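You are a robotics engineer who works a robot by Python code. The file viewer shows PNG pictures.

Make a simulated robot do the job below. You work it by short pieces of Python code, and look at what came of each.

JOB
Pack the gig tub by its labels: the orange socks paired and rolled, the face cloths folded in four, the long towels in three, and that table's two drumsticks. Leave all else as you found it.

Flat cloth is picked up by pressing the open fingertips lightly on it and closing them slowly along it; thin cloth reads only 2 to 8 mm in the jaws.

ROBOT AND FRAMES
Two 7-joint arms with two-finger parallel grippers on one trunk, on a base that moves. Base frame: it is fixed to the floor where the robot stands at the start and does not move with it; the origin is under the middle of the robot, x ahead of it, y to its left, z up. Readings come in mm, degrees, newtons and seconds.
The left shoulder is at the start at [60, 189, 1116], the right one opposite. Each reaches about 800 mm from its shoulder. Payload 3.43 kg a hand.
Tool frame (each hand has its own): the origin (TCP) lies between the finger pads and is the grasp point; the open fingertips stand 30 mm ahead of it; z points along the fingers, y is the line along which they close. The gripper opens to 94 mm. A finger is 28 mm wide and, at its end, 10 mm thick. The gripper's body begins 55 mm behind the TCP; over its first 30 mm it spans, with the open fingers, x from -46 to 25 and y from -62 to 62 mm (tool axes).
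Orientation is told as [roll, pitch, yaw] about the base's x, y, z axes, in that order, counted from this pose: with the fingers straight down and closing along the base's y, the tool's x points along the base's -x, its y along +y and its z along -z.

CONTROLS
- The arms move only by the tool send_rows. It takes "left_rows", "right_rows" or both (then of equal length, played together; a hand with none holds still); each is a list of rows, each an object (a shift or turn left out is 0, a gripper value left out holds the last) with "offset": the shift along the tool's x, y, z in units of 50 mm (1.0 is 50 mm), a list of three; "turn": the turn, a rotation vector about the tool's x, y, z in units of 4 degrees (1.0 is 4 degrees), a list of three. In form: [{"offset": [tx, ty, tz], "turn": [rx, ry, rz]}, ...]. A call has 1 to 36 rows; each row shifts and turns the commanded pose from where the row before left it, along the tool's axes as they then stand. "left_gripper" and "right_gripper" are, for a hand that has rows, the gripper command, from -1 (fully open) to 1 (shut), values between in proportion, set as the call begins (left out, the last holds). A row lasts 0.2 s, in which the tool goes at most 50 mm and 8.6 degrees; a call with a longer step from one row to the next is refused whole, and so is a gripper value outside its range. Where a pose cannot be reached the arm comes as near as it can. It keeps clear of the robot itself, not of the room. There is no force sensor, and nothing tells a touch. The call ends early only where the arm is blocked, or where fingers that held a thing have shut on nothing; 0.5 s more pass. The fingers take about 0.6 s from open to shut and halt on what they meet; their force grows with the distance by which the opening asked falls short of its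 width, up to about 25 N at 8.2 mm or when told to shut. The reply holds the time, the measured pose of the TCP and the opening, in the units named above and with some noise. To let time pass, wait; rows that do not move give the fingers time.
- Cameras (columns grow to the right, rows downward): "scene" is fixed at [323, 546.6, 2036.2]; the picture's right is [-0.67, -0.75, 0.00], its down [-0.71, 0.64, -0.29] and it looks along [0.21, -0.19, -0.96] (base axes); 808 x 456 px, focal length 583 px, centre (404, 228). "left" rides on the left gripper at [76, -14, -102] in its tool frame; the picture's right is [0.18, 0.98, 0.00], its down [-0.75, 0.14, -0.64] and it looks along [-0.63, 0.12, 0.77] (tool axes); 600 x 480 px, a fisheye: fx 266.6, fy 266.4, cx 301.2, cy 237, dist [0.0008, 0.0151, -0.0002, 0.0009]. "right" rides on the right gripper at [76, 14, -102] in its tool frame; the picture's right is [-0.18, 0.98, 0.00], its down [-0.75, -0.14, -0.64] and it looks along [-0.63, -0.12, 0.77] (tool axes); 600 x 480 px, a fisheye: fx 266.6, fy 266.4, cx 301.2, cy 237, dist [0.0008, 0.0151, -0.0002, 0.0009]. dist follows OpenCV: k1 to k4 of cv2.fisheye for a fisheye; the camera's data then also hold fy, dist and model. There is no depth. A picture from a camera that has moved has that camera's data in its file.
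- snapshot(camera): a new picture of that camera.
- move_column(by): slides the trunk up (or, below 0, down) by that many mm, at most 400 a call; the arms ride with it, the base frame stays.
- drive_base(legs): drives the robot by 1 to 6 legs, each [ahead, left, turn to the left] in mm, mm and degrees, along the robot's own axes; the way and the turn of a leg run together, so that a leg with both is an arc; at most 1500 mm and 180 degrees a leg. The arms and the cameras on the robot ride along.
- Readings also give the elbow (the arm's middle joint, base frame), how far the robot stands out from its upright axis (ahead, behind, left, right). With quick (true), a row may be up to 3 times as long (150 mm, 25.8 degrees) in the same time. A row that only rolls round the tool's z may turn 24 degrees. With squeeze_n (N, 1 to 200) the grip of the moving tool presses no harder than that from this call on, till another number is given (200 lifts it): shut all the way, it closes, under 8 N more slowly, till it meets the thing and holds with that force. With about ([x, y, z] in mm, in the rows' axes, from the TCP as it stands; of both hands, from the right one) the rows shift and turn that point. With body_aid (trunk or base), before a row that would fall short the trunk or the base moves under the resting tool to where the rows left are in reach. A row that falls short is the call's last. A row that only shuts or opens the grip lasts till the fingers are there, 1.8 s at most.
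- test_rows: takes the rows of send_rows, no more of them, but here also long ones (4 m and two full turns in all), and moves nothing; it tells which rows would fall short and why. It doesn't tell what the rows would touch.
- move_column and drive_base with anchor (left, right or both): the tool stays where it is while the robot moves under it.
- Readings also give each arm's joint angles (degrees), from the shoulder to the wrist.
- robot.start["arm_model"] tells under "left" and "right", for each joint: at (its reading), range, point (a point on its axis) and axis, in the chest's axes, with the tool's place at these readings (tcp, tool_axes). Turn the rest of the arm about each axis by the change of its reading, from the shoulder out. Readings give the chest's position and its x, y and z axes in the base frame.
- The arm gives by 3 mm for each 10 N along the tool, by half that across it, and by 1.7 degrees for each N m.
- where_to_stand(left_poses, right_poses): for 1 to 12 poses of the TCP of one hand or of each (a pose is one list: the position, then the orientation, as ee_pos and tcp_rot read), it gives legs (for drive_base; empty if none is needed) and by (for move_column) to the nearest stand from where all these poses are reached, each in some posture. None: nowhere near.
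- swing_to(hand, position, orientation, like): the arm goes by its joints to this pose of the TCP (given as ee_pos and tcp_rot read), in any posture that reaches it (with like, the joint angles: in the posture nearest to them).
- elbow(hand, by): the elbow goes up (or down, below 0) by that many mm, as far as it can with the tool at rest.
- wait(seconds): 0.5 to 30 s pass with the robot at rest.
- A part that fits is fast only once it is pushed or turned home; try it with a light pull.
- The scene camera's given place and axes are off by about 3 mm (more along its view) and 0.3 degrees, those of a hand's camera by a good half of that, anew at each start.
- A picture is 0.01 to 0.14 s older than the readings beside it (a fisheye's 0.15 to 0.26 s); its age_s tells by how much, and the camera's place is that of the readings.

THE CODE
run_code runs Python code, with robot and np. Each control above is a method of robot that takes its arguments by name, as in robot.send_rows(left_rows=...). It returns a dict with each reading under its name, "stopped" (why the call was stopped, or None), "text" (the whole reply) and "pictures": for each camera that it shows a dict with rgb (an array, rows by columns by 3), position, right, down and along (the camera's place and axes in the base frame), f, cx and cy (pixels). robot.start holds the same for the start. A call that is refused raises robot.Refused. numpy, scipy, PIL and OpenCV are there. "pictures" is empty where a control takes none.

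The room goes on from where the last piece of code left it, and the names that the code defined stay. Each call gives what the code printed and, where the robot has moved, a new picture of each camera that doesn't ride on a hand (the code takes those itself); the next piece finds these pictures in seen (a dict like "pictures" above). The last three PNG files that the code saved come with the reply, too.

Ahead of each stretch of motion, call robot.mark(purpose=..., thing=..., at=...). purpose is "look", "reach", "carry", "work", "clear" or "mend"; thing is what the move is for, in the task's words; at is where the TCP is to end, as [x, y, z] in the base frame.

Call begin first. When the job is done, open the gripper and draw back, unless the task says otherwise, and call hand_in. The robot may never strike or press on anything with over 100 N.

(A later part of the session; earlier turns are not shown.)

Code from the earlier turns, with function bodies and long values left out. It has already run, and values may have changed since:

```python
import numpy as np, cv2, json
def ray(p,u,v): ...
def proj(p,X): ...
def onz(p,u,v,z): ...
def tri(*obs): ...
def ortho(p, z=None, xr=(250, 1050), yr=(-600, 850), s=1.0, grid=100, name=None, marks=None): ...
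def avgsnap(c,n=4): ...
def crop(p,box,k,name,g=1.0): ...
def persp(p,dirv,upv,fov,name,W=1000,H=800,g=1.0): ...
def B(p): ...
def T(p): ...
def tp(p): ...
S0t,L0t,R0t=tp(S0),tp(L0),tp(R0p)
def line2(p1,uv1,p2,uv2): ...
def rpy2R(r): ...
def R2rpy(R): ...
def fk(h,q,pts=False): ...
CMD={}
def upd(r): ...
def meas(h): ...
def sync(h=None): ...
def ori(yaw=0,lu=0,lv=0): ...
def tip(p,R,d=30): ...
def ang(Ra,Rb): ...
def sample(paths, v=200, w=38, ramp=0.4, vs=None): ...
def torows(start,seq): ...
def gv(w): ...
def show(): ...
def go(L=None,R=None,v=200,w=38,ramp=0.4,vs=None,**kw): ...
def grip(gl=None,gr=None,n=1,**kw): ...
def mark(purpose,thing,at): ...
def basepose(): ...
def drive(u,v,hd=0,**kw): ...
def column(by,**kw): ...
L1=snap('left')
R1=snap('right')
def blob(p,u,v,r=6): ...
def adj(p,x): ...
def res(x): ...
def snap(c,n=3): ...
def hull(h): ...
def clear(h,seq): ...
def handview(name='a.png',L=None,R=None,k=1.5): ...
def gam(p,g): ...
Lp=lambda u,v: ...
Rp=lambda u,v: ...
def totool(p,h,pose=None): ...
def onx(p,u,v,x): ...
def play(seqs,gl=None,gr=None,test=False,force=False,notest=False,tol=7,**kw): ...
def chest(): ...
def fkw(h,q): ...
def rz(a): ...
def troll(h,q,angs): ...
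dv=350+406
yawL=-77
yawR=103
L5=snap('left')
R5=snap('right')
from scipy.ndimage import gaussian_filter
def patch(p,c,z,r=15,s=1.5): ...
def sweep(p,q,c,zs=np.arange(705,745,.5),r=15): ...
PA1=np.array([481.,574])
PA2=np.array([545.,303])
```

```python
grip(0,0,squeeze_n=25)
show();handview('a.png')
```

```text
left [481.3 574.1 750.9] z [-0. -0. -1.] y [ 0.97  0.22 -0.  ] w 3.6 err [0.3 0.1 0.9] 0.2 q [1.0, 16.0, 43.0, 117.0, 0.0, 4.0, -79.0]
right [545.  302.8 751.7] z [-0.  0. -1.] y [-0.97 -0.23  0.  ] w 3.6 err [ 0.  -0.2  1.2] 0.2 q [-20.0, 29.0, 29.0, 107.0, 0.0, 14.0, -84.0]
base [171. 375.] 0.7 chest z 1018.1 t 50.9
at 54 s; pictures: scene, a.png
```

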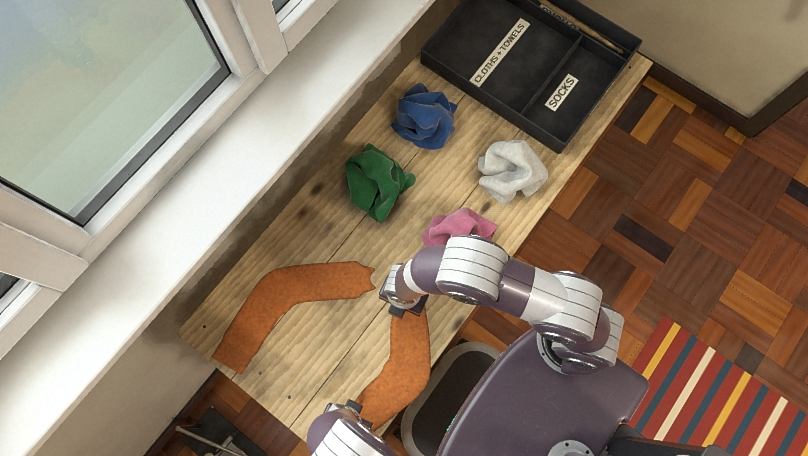

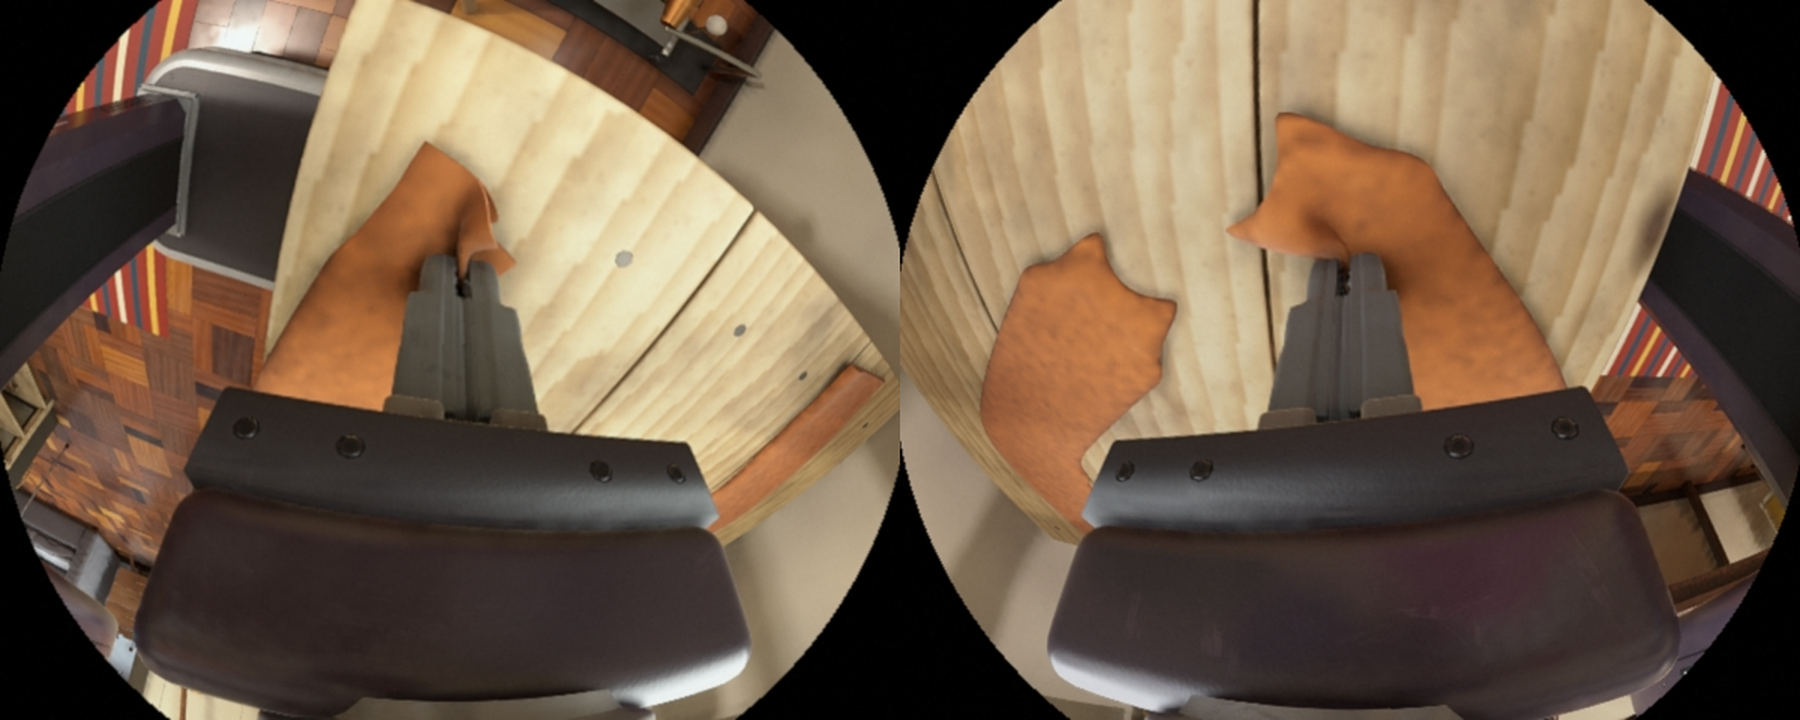

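```python
A=np.array([(513,600),(434,621),(586,257),(553,227),(384,420)],float);Bq=np.array([(733,640),(811.5,652),(617,310),(648,277),(840,455)],float)
U,_,Vt=np.linalg.svd((Bq-Bq.mean(0)).T@(A-A.mean(0)));M=U@Vt;print(np.linalg.det(M),((A-A.mean(0))@M.T+Bq.mean(0)-Bq).round())
mir=lambda p:(np.array(p)-A.mean(0))@M.T+Bq.mean(0)
nA=np.array([np.cos(np.radians(13)),np.sin(np.radians(13))])
PB1=mir(PA1-17*nA);PB2=mir(PA2-17*nA);nB=-(M@nA);aB=np.degrees(np.arctan2(nB[1],nB[0]));print(PB1,PB2,nB,aB)
def oriN(yaw,n,lean): return ori(yaw,lean*n[0],lean*n[1])
mark('carry','orange socks',(740,600,900))
go(L=[tip((*(PA1-5*nA),790),ori(yawL)),tip((*(PA1+40*nA),860),oriN(yawL-5,nA,8)),tip((*(PB1+10*nB),870),oriN(aB-90,nB,25))],
   R=[tip((*(PA2-5*nA),790),ori(yawR)),tip((*(PA2+25*nA+[0,8]),860),oriN(yawR-5,nA,8)),tip((*(PB2+10*nB),870),oriN(aB+90,nB,25))],v=130)
show();L6=snap('left');R6=snap('right');handview('a.png',L6,R6)
```

```text
-1.0 [[-2.  3.]
 [ 1.  3.]
 [ 2.  1.]
 [ 0. -0.]
 [-1. -6.]]
[776.11683839 607.56247148] [681.09107197 345.82385431] [ 0.94166993 -0.33653788] -19.666082583637245
left [774.  609.6 896.9] z [ 0.4  -0.15 -0.91] y [ 0.85 -0.3   0.42] w 3.6 err [ 0.4  1.1 -0.3] 0.2 q [8.0, 32.0, 21.0, 75.0, 23.0, 32.0, -136.0]
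right [678.7 346.8 897.7] z [ 0.4  -0.14 -0.91] y [-0.85  0.31 -0.42] w 2.9 err [0.1 0.  0.5] 0.0 q [-27.0, 22.0, 23.0, 92.0, -36.0, 31.0, -14.0]
base [171. 375.] 0.7 chest z 1018.0 t 58.6
at 59 s; pictures: scene, a.png
```

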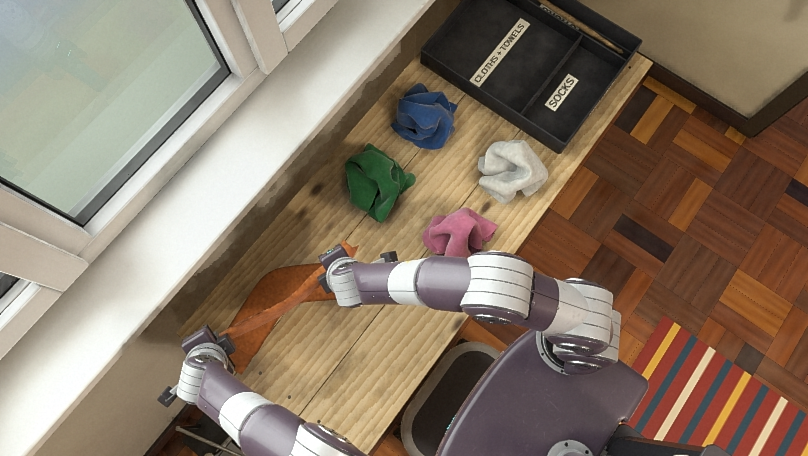

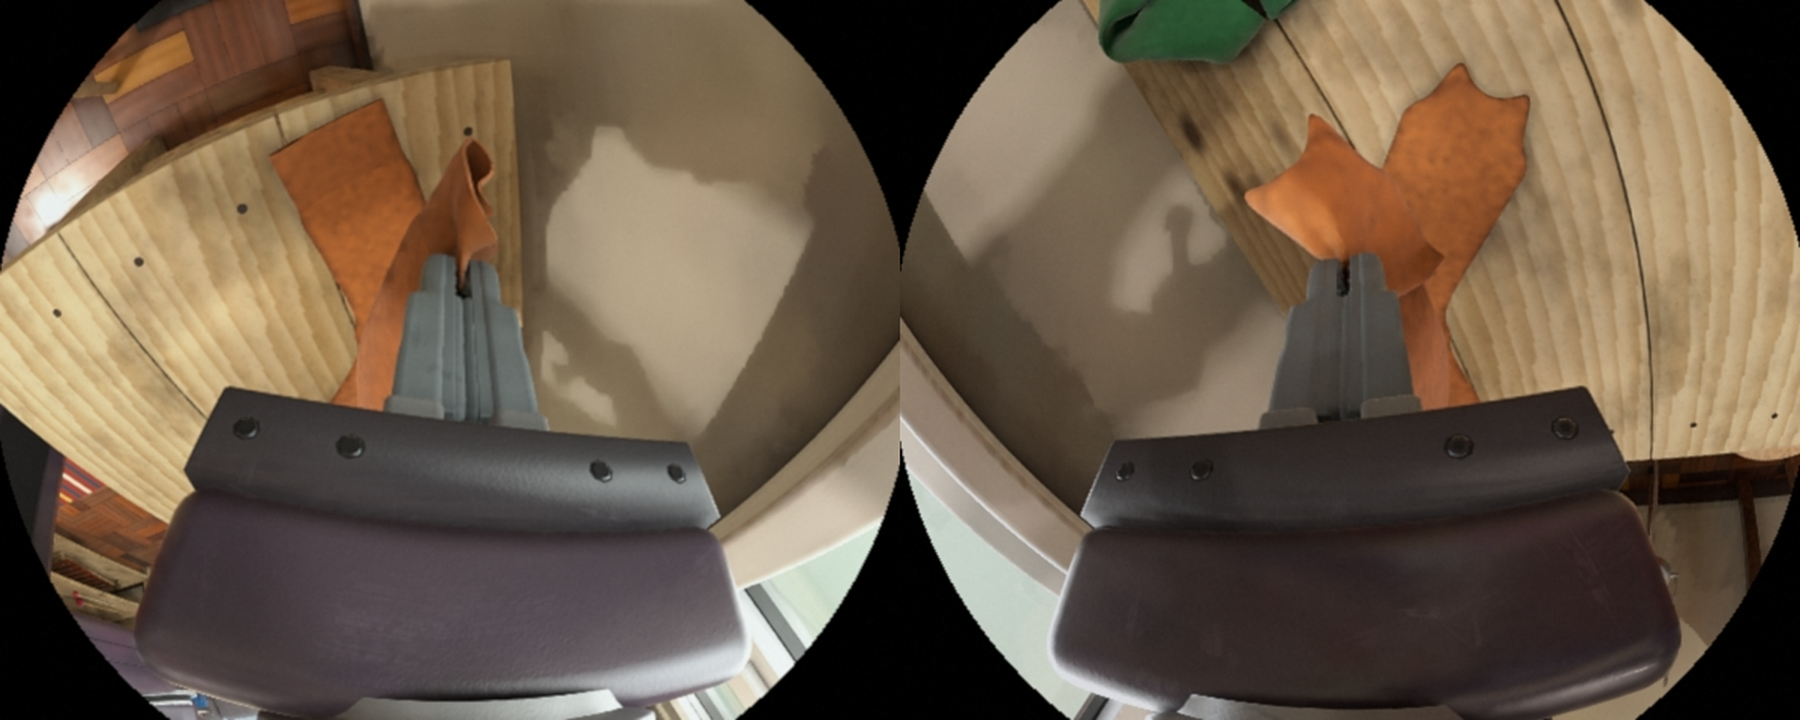

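```python
S6=snap('scene');crop(S6,(170,220,400,400),6,'a.png',0.8)
for z in (760,780,800): print(z,onz(S6,283,318,z).round())
```

```text
760 [731. 491. 760.]
780 [726. 490. 780.]
800 [721. 490. 800.]
at 59 s; pictures: a.png
```

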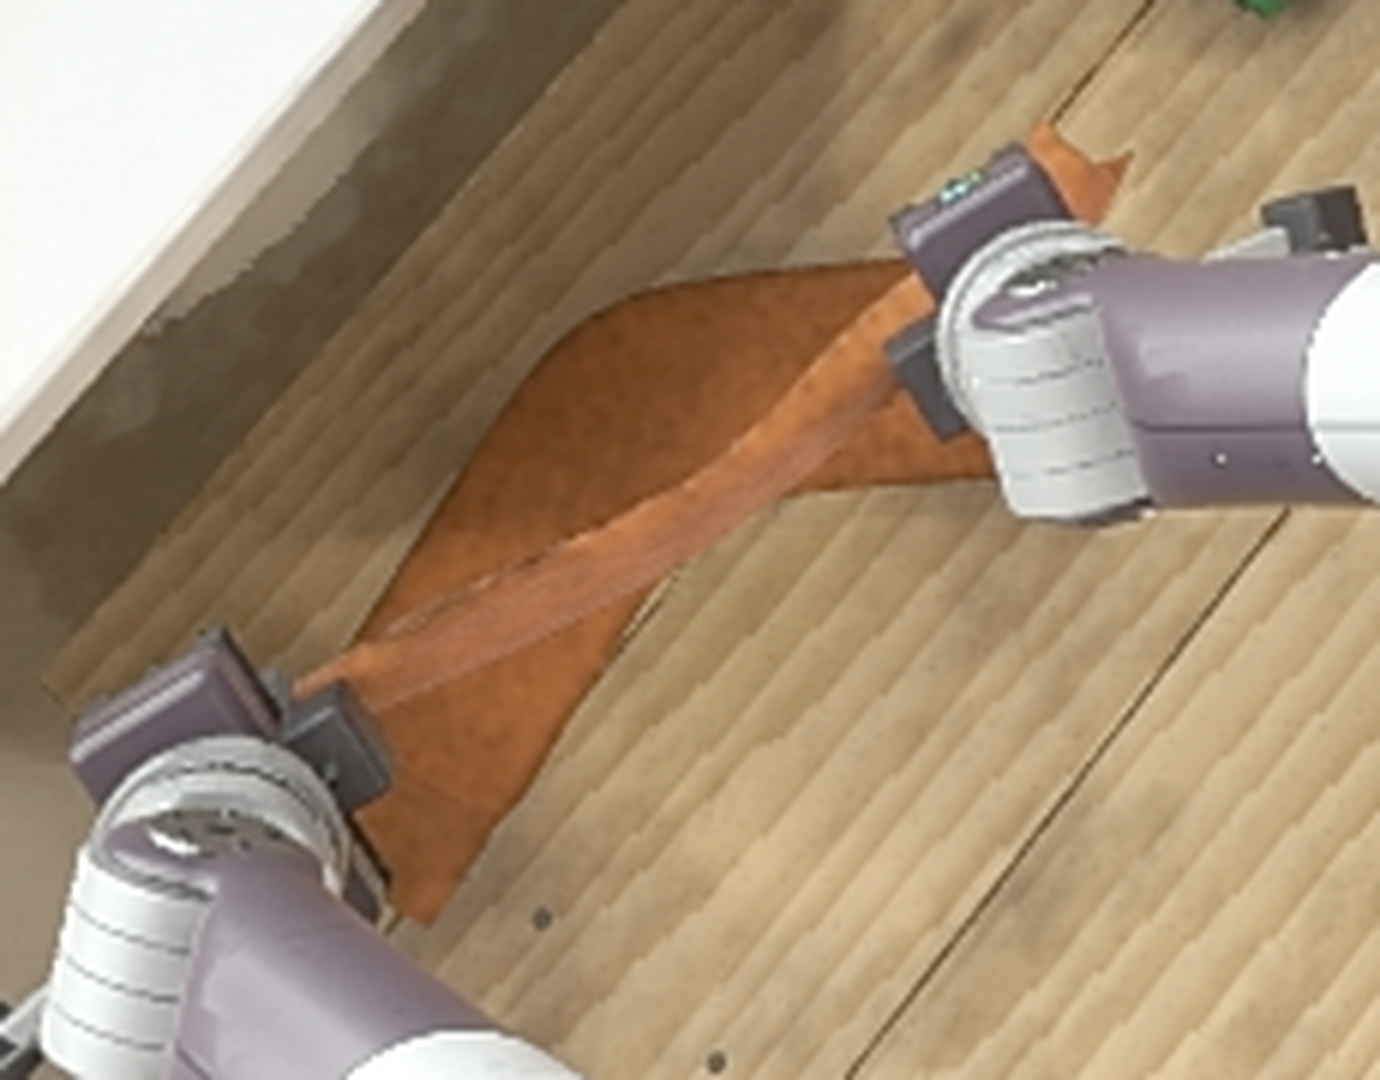

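```python
def lay(s,z,lean):
    return tip((*(PB1+s*nB),z),oriN(aB-90,nB,lean)),tip((*(PB2+s*nB+[0,3]),z),oriN(aB+90,nB,lean))
W=[lay(112,852,48),lay(110,836,50),lay(88,820,50),lay(52,788,50),lay(24,760,50),lay(0,739,50)]
mark('carry','orange socks',W[-1][0][0])
go(L=[w[0] for w in W],R=[w[1] for w in W],vs=[110,50,70,70,70,70])
show();L6=snap('left');R6=snap('right');handview('a.png',L6,R6)
S6=snap('scene');crop(S6,(170,220,400,400),6,'b.png',0.8)
```

```text
left hand would fall short: row 14, 15, 16, 17, 18 (row 14: joint 3, 4, 7 at its end (1 is at the shoulder); short by 15.0 mm and 0.0 degrees; another posture of the arm reaches the last pose; with body_aid the robot looks for a place from which the rows are in reach)
Traceback (most recent call last):
  File "code34", line 5, in <module>
    go(L=[w[0] for w in W],R=[w[1] for w in W],vs=[110,50,70,70,70,70])
    ~~^^^^^^^^^^^^^^^^^^^^^^^^^^^^^^^^^^^^^^^^^^^^^^^^^^^^^^^^^^^^^^^^^
  File "code7", line 82, in go
    return play(sample(paths,v,w,ramp,vs),**kw)
  File "code23", line 12, in play
    if 'every row is in reach' not in r['text']: print(r['text']);raise Exception('reach')
                                                                  ^^^^^^^^^^^^^^^^^^^^^^^^
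Exception: reach
at 59 s; pictures: scene
```

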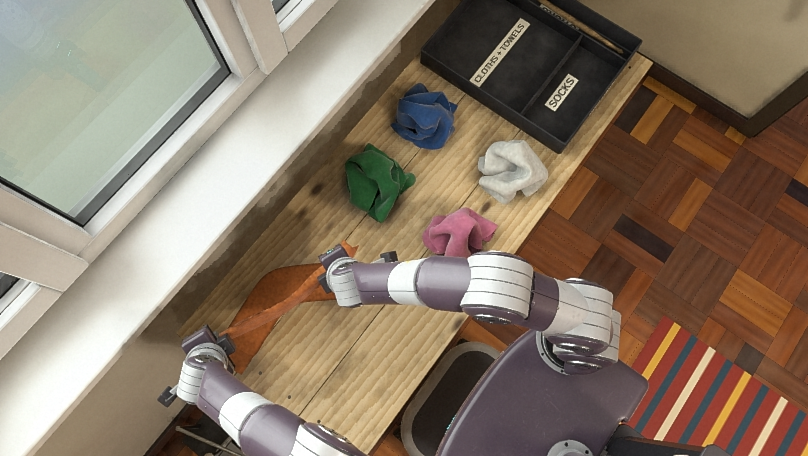

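```python
def ok(L=None,R=None,verbose=False,**kw):
    paths={}
    if L: paths['left']=L
    if R: paths['right']=R
    seqs=sample(paths,**kw);N=len(next(iter(seqs.values())));k=int(np.ceil(N/36));idx=list(range(N-1,-1,-k))[::-1]
    r=robot.test_rows(**{h+'_rows':torows(CMD[h],[seqs[h][i] for i in idx]) for h in seqs})
    good='every row is in reach' in r['text']
    if verbose and not good: print(r['text'][:400])
    return good
for ln in (45,40,36,32):
    W=[lay(112,852,46),lay(110,836,46),lay(88,820,45),lay(52,788,ln+2),lay(24,760,ln),lay(0,737,ln)]
    g=ok(L=[w[0] for w in W],R=[w[1] for w in W],vs=[110,50,70,70,70,70]);print(ln,g)
    if g: break
if g:
    mark('carry','orange socks',W[-1][0][0])
    go(L=[w[0] for w in W],R=[w[1] for w in W],vs=[110,50,70,70,70,70])
    show();L6=snap('left');R6=snap('right');handview('a.png',L6,R6)
    S6=snap('scene');crop(S6,(170,220,400,400),6,'b.png',0.8)
```

```text
45 False
40 True
left [757.9 614.6 758.9] z [ 0.61 -0.22 -0.76] y [ 0.72 -0.26  0.65] w 3.6 err [-0.1  0.5 -1.1] 0.3 q [12.0, 20.0, 92.0, 20.0, 60.0, 24.0, -174.0]
right [663.7 355.5 760.1] z [ 0.61 -0.22 -0.76] y [-0.72  0.26 -0.65] w 2.7 err [0.7 0.2 0.1] 0.3 q [-34.0, 26.0, 53.0, 77.0, -95.0, 32.0, 53.0]
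base [171. 375.] 0.7 chest z 1015.5 t 62.7
at 63 s; pictures: scene, a.png, b.png
```

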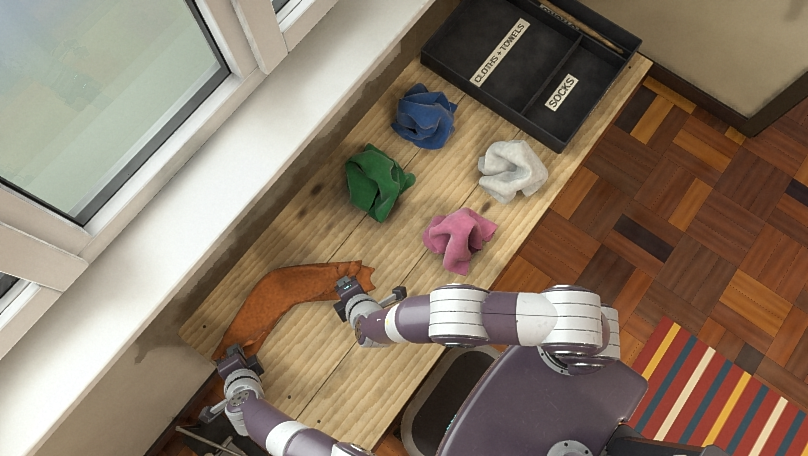

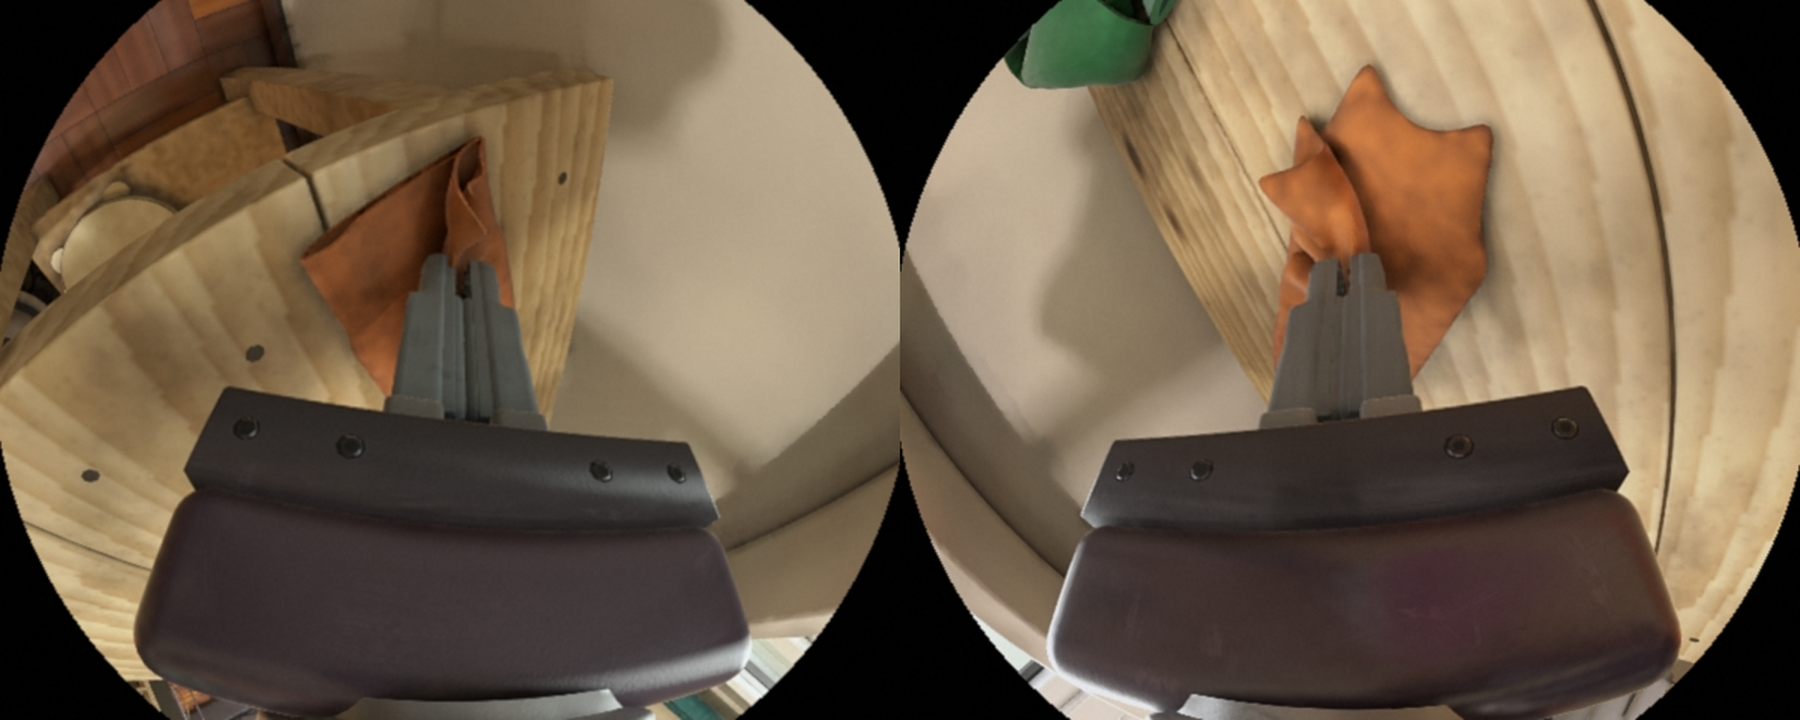

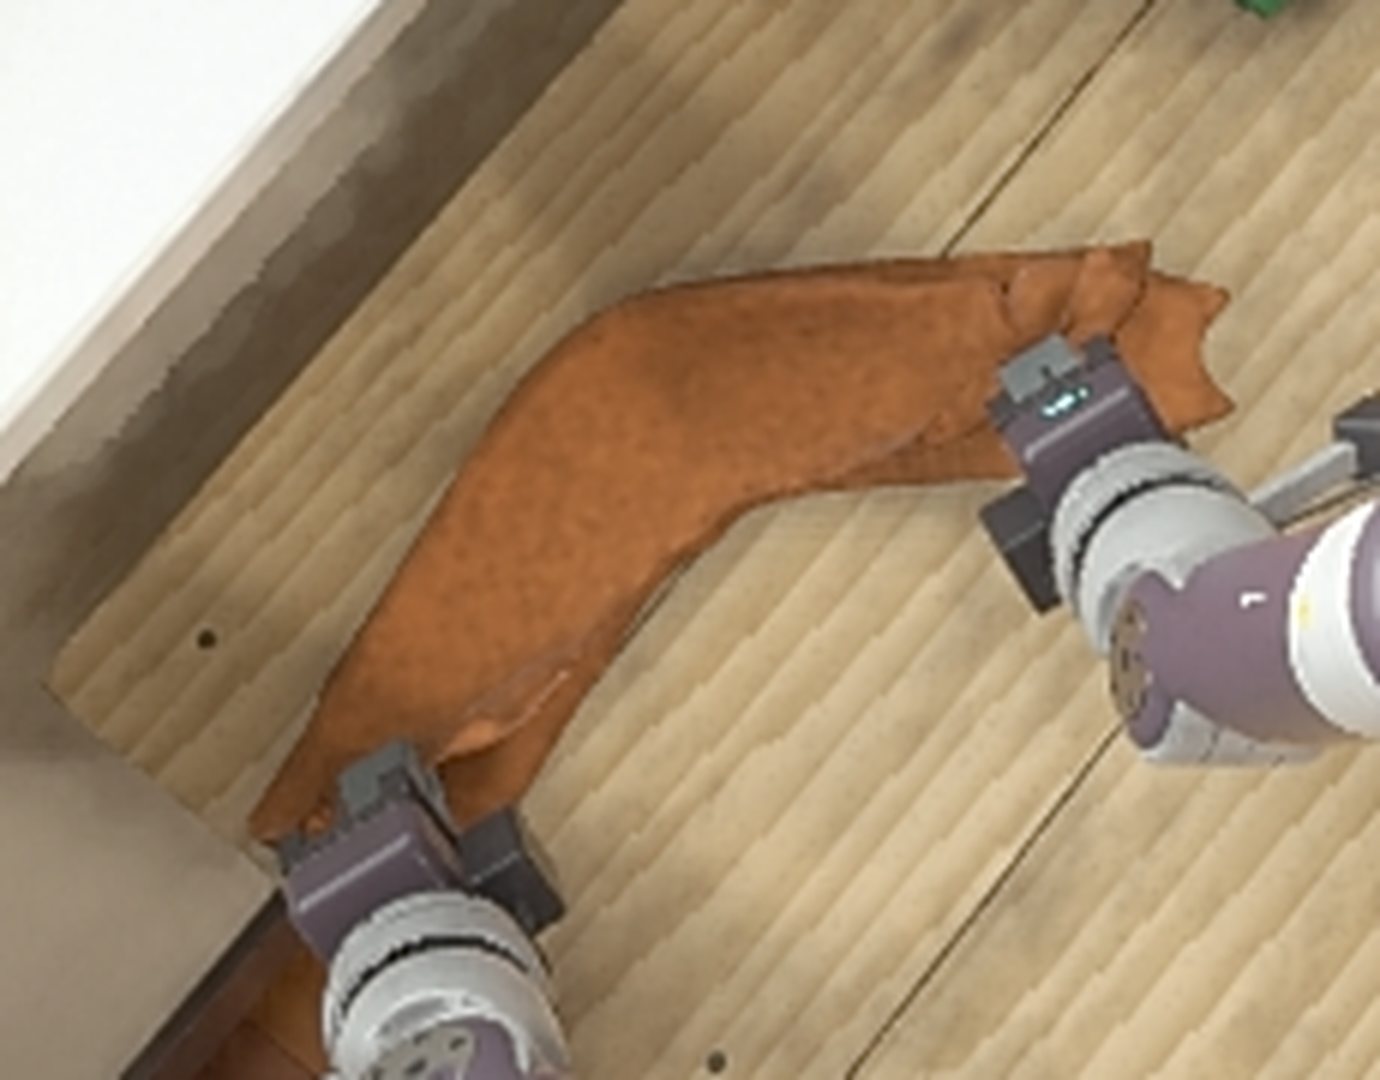

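```python
W=[lay(-4,742,40),lay(-50,750,34),lay(-75,800,15)]
mark('clear','orange socks',W[-1][0][0])
go(L=[w[0] for w in W],R=[w[1] for w in W],vs=[15,80,150],gl=24,gr=24)
show();L6=snap('left');R6=snap('right');handview('a.png',L6,R6)
S6=snap('scene');crop(S6,(170,220,400,400),6,'b.png',0.8)
```

```text
left [698.3 636.6 828.9] z [ 0.24 -0.09 -0.97] y [ 0.91 -0.32  0.26] w 23.7 err [ 0.1  1.2 -0.1] 0.1 q [11.0, 14.0, 62.0, 56.0, 13.0, 36.0, -131.0]
right [603.5 377.5 829.1] z [ 0.25 -0.09 -0.97] y [-0.91  0.32 -0.26] w 23.7 err [0.4 0.8 0.1] 0.2 q [-32.0, 22.0, 30.0, 96.0, -29.0, 25.0, -12.0]
base [171. 375.] 0.7 chest z 1022.9 t 65.6
at 66 s; pictures: scene, a.png, b.png
```

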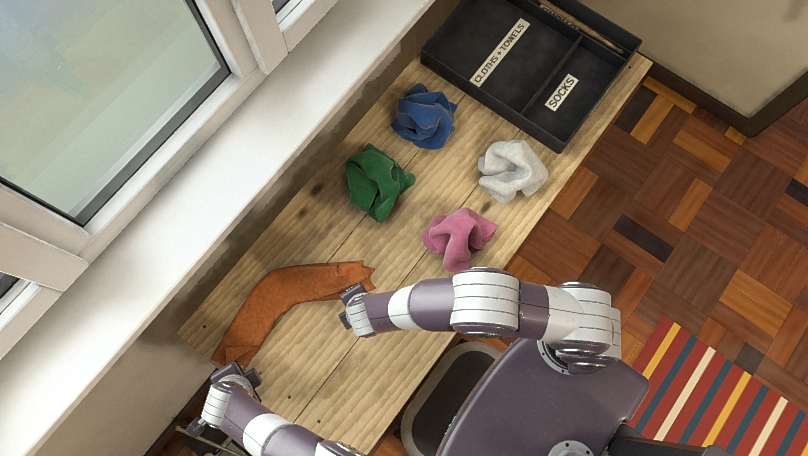

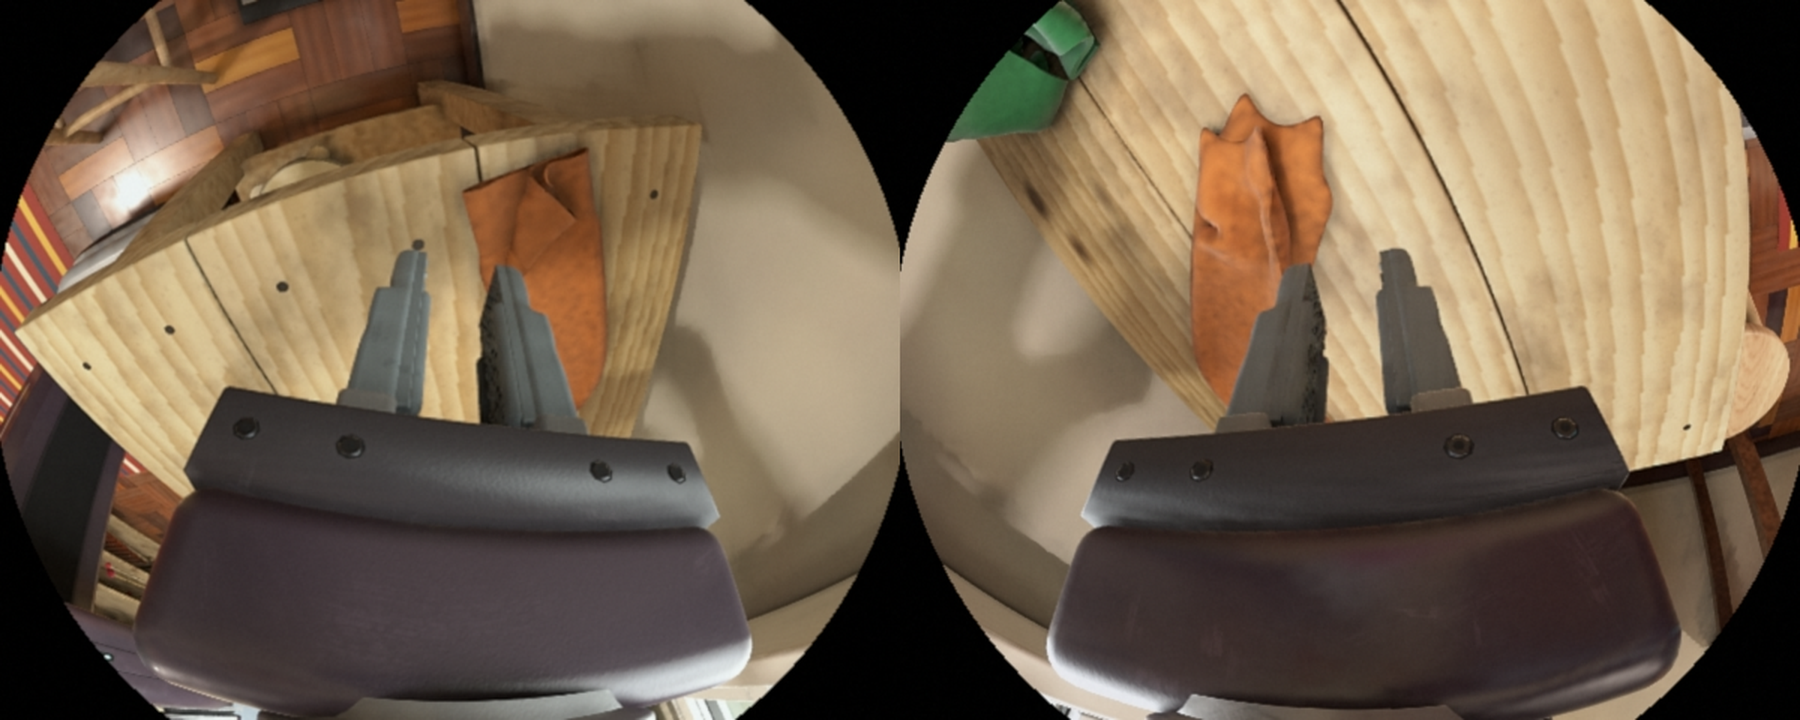

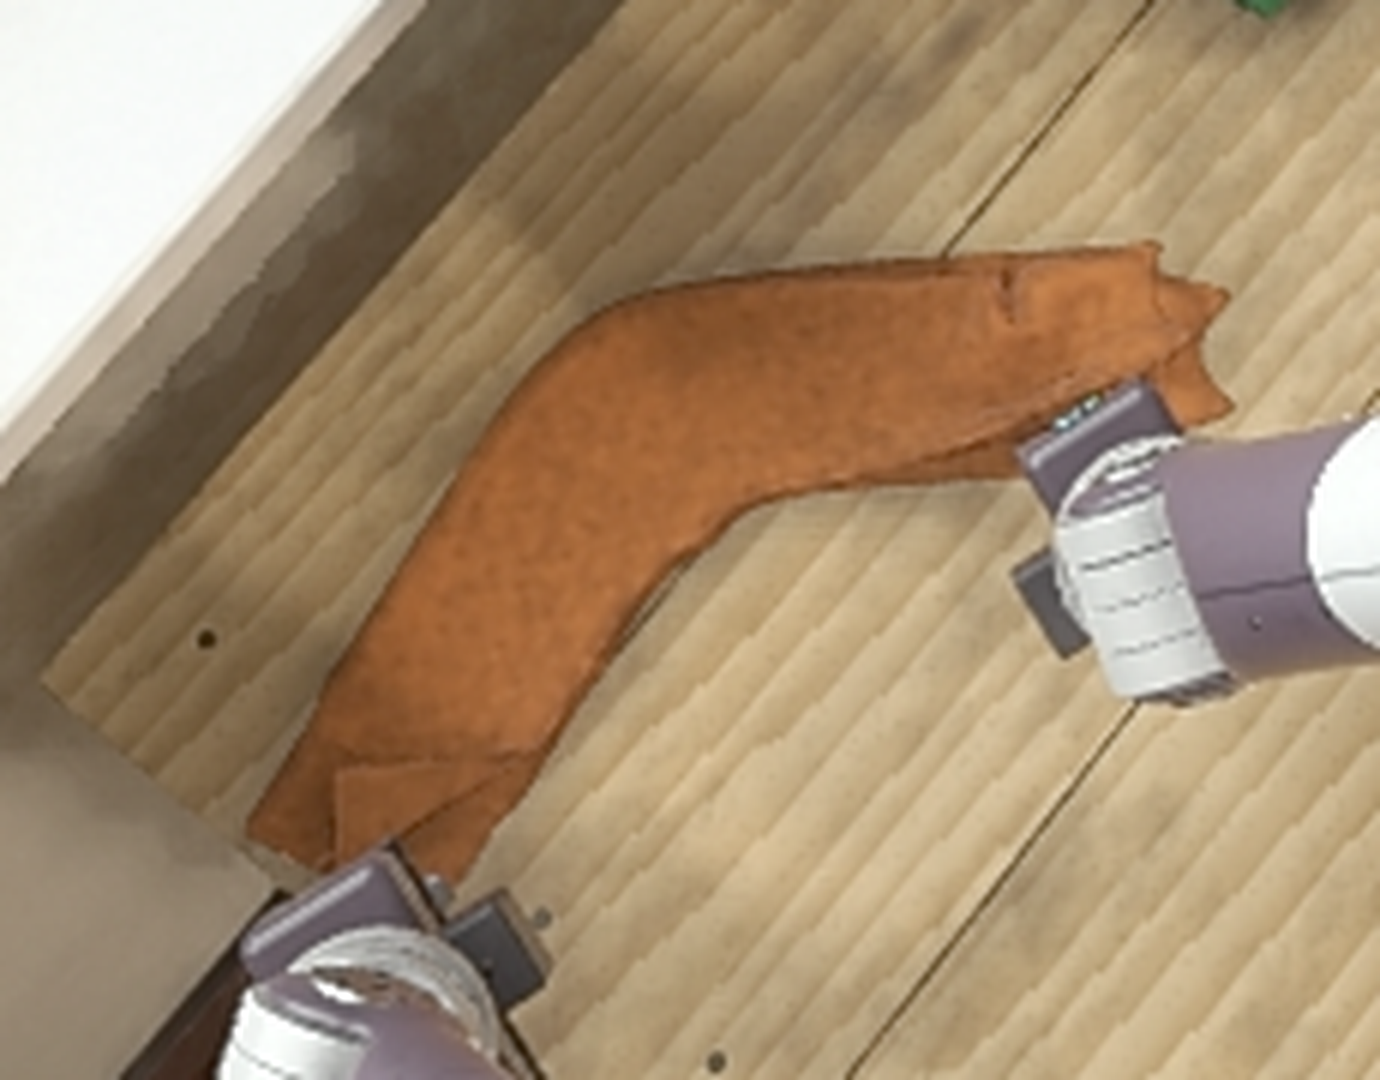

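```python
ortho(gam(L6,.8),z=725,xr=(700,860),yr=(500,690),s=6,grid=20,name='a.png')
ortho(gam(R6,.8),z=725,xr=(590,790),yr=(250,450),s=5,grid=20,name='b.png')
ortho(gam(S6,.8),z=725,xr=(590,870),yr=(250,690),s=3.5,grid=20,name='c.png')
```

```text
at 66 s; pictures: a.png, b.png, c.png
```

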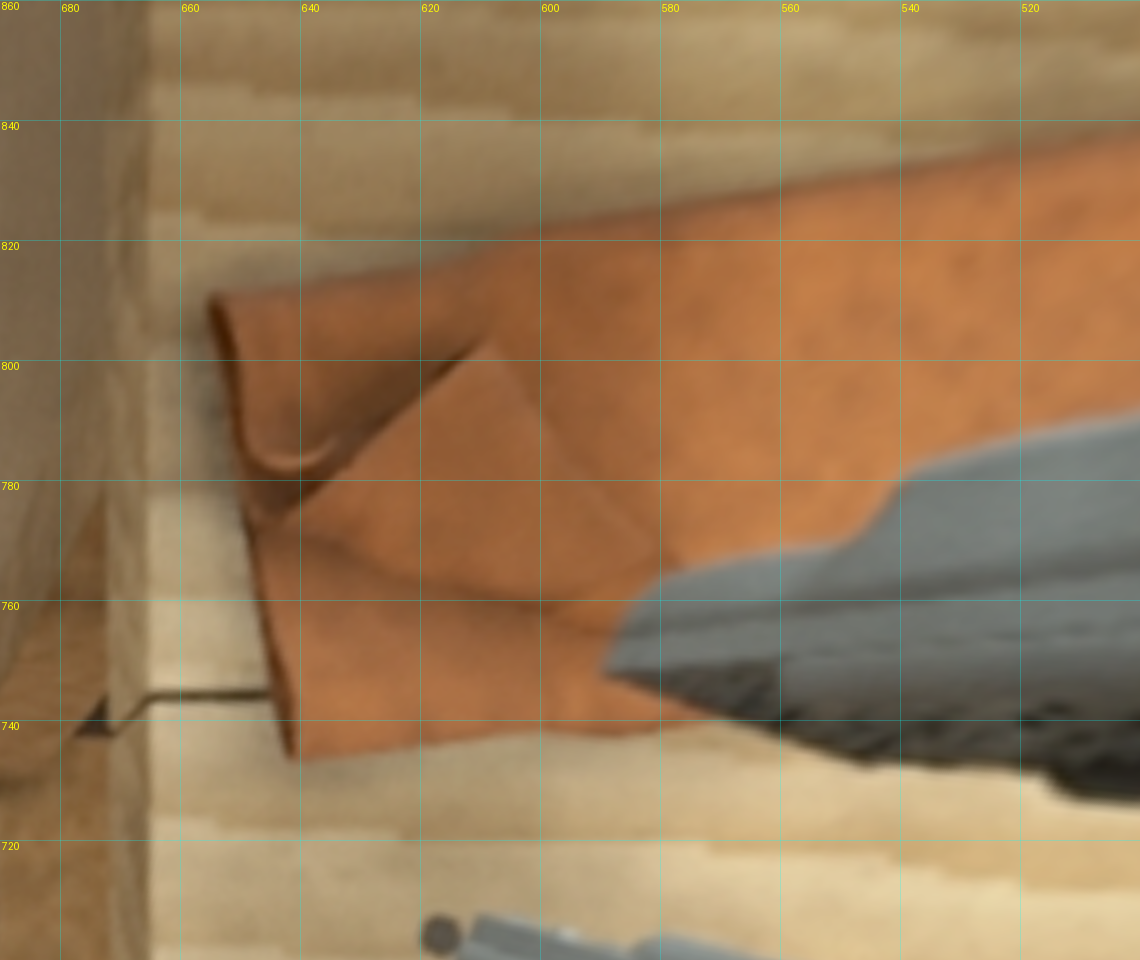

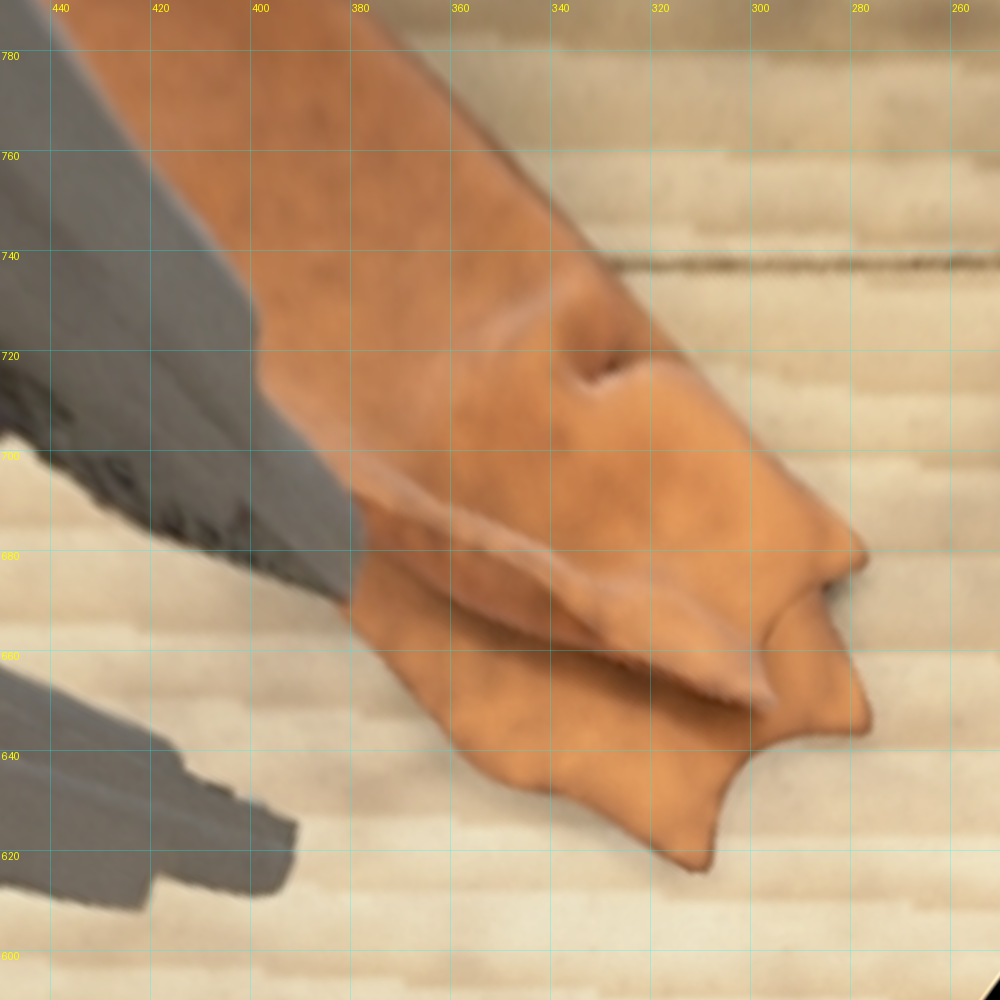

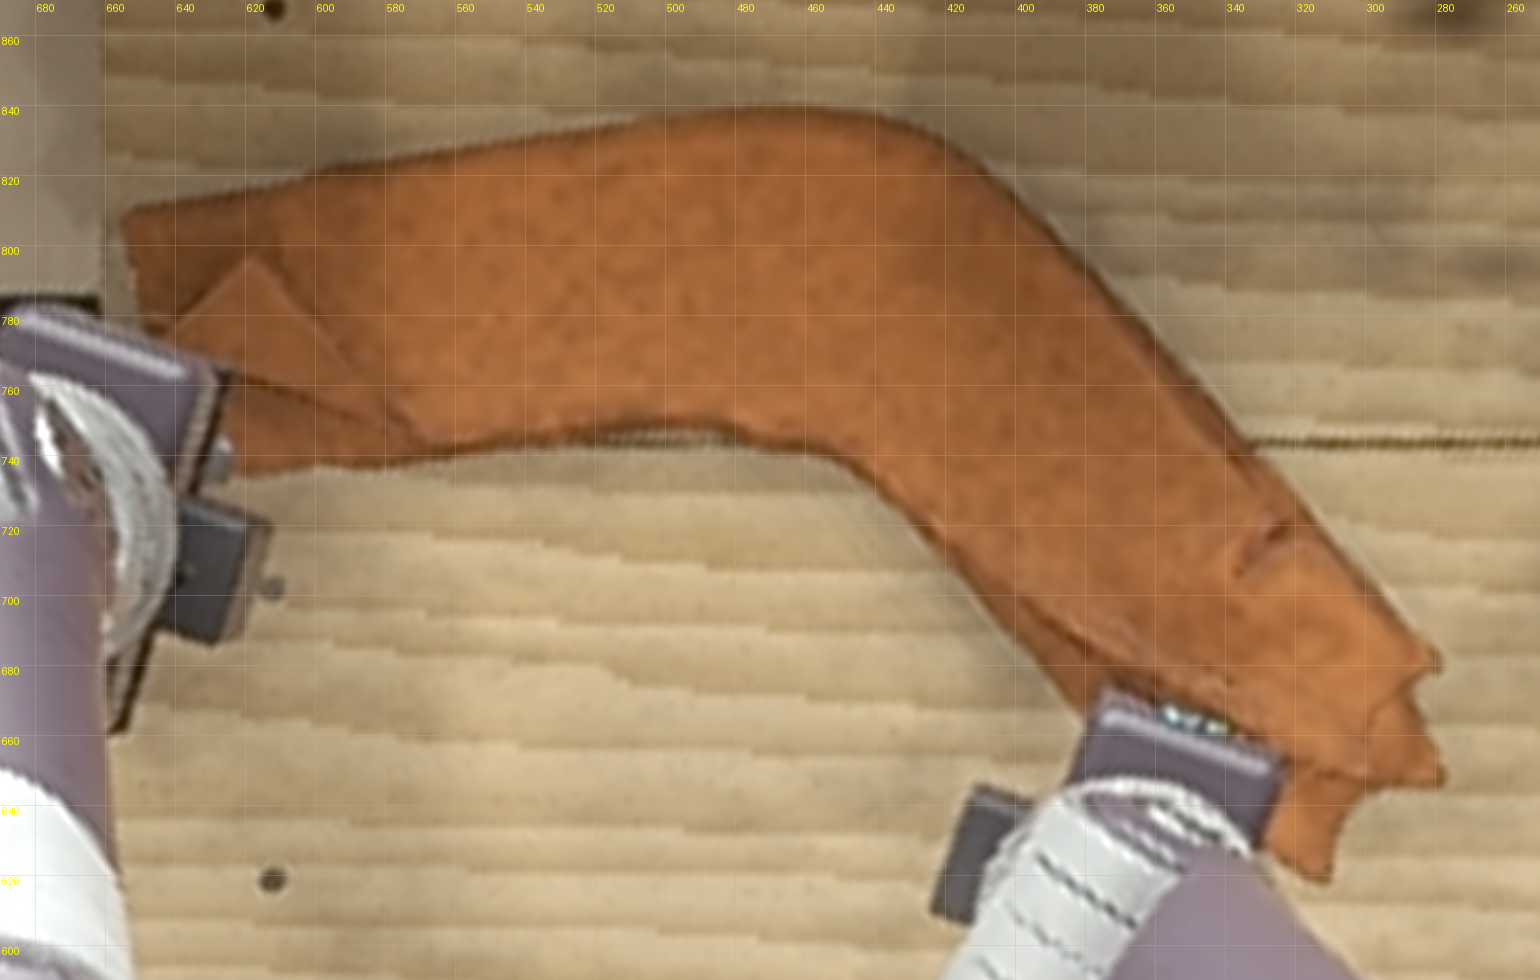

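```python
Rs=oriN(-108,np.array([.95,-.31]),11)
Wl=[tip((790,612,790),Rs),tip((833,600,755),Rs),tip((833,600,732.5),Rs),tip((790,614,732),Rs),tip((748,628,733),Rs),tip((745,615,770),ori(-90,4))]
mark('work','orange socks',Wl[-1][0])
go(L=Wl,vs=[160,120,60,60,60,100])
show();L6=snap('left');handview('a.png',L6)
ortho(gam(L6,.8),z=725,xr=(700,860),yr=(500,690),s=5,grid=20,name='b.png')
```

```text
left [743.6 615.9 799.2] z [ 0.07 -0.   -1.  ] y [ 1.   -0.    0.07] w 23.7 err [ 0.7  0.9 -0.7] 0.2 q [5.0, 39.0, 41.0, 46.0, 0.0, 50.0, -96.0]
right [603.7 377.4 829.1] z [ 0.25 -0.09 -0.97] y [-0.91  0.32 -0.26] w 23.7 err [0.5 0.7 0.1] 0.2 q [-32.0, 20.0, 32.0, 94.0, -28.0, 26.0, -13.0]
base [171. 375.] 0.7 chest z 1018.5 t 69.9
at 70 s; pictures: scene, a.png, b.png
```

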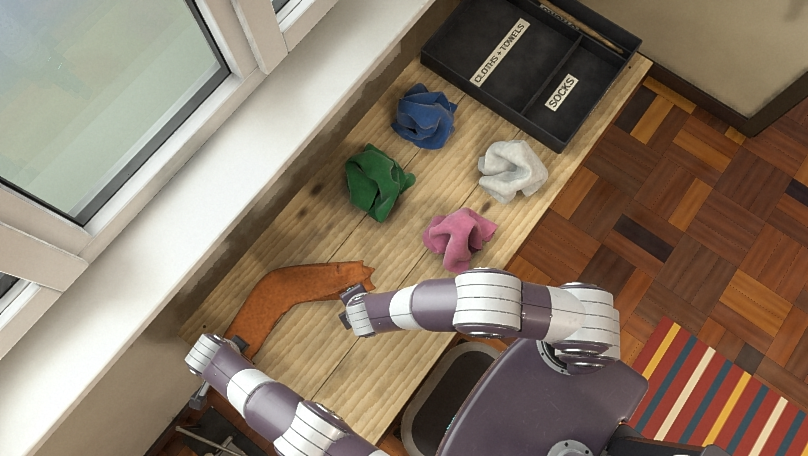

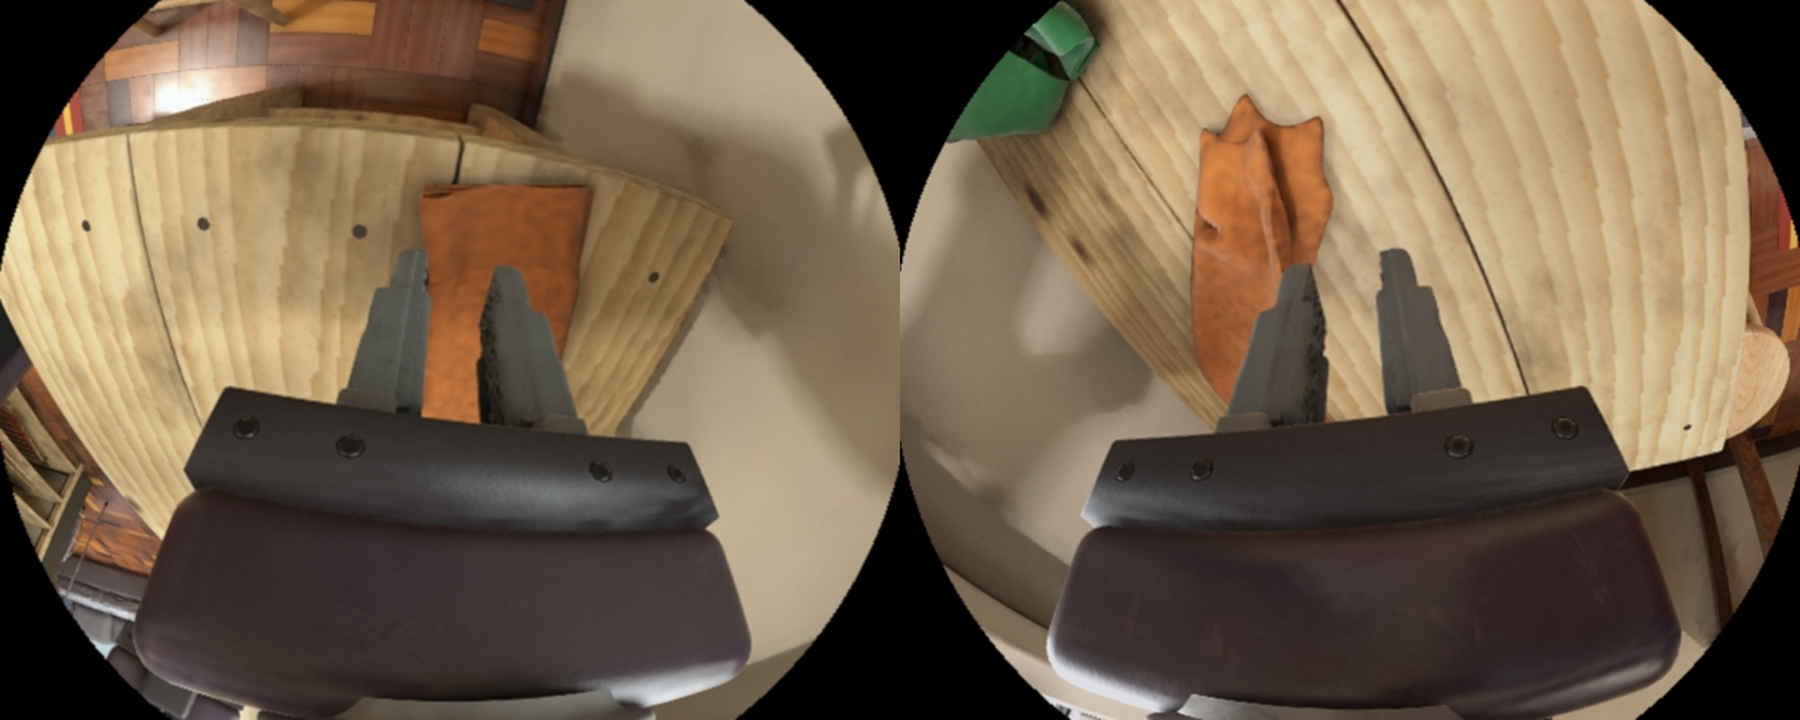

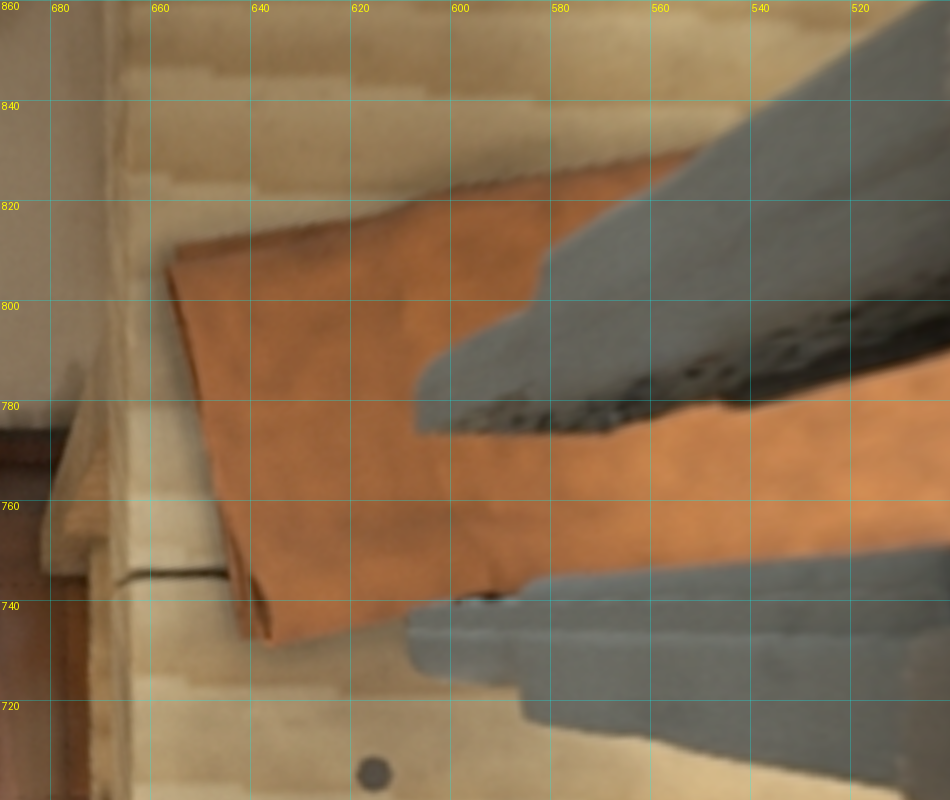

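```python
Rc=oriN(-83,np.array([.993,.12]),7);PC=np.array([755.,613])
mark('reach','orange socks',(*PC,751))
go(L=[tip((*PC,735),Rc),tip((*PC,720.8),Rc)],vs=[70,25],gl=47)
show();handview('a.png')
grip(gl=0,squeeze_n=25)
show();handview('b.png')
```

```text
left [751.8 612.9 751.2] z [ 0.12  0.01 -0.99] y [0.98 0.12 0.12] w 46.5 err [0.4 0.3 0.6] 0.2 q [4.0, 45.0, 40.0, 48.0, -0.0, 41.0, -88.0]
right [603.5 377.2 829.2] z [ 0.25 -0.09 -0.97] y [-0.91  0.32 -0.26] w 23.7 err [0.3 0.5 0.2] 0.2 q [-32.0, 20.0, 34.0, 94.0, -28.0, 26.0, -13.0]
base [171. 375.] 0.7 chest z 1019.4 t 71.7
left [751.6 613.2 750.8] z [ 0.12  0.01 -0.99] y [0.98 0.12 0.12] w 5.1 err [0.3 0.7 0.2] 0.3 q [4.0, 45.0, 40.0, 48.0, -0.0, 41.0, -88.0]
right [603.5 377.1 829.1] z [ 0.25 -0.09 -0.97] y [-0.91  0.32 -0.26] w 23.7 err [0.3 0.4 0.1] 0.2 q [-32.0, 20.0, 34.0, 94.0, -28.0, 26.0, -13.0]
base [171. 375.] 0.7 chest z 1019.3 t 72.9
at 73 s; pictures: scene, a.png, b.png
```

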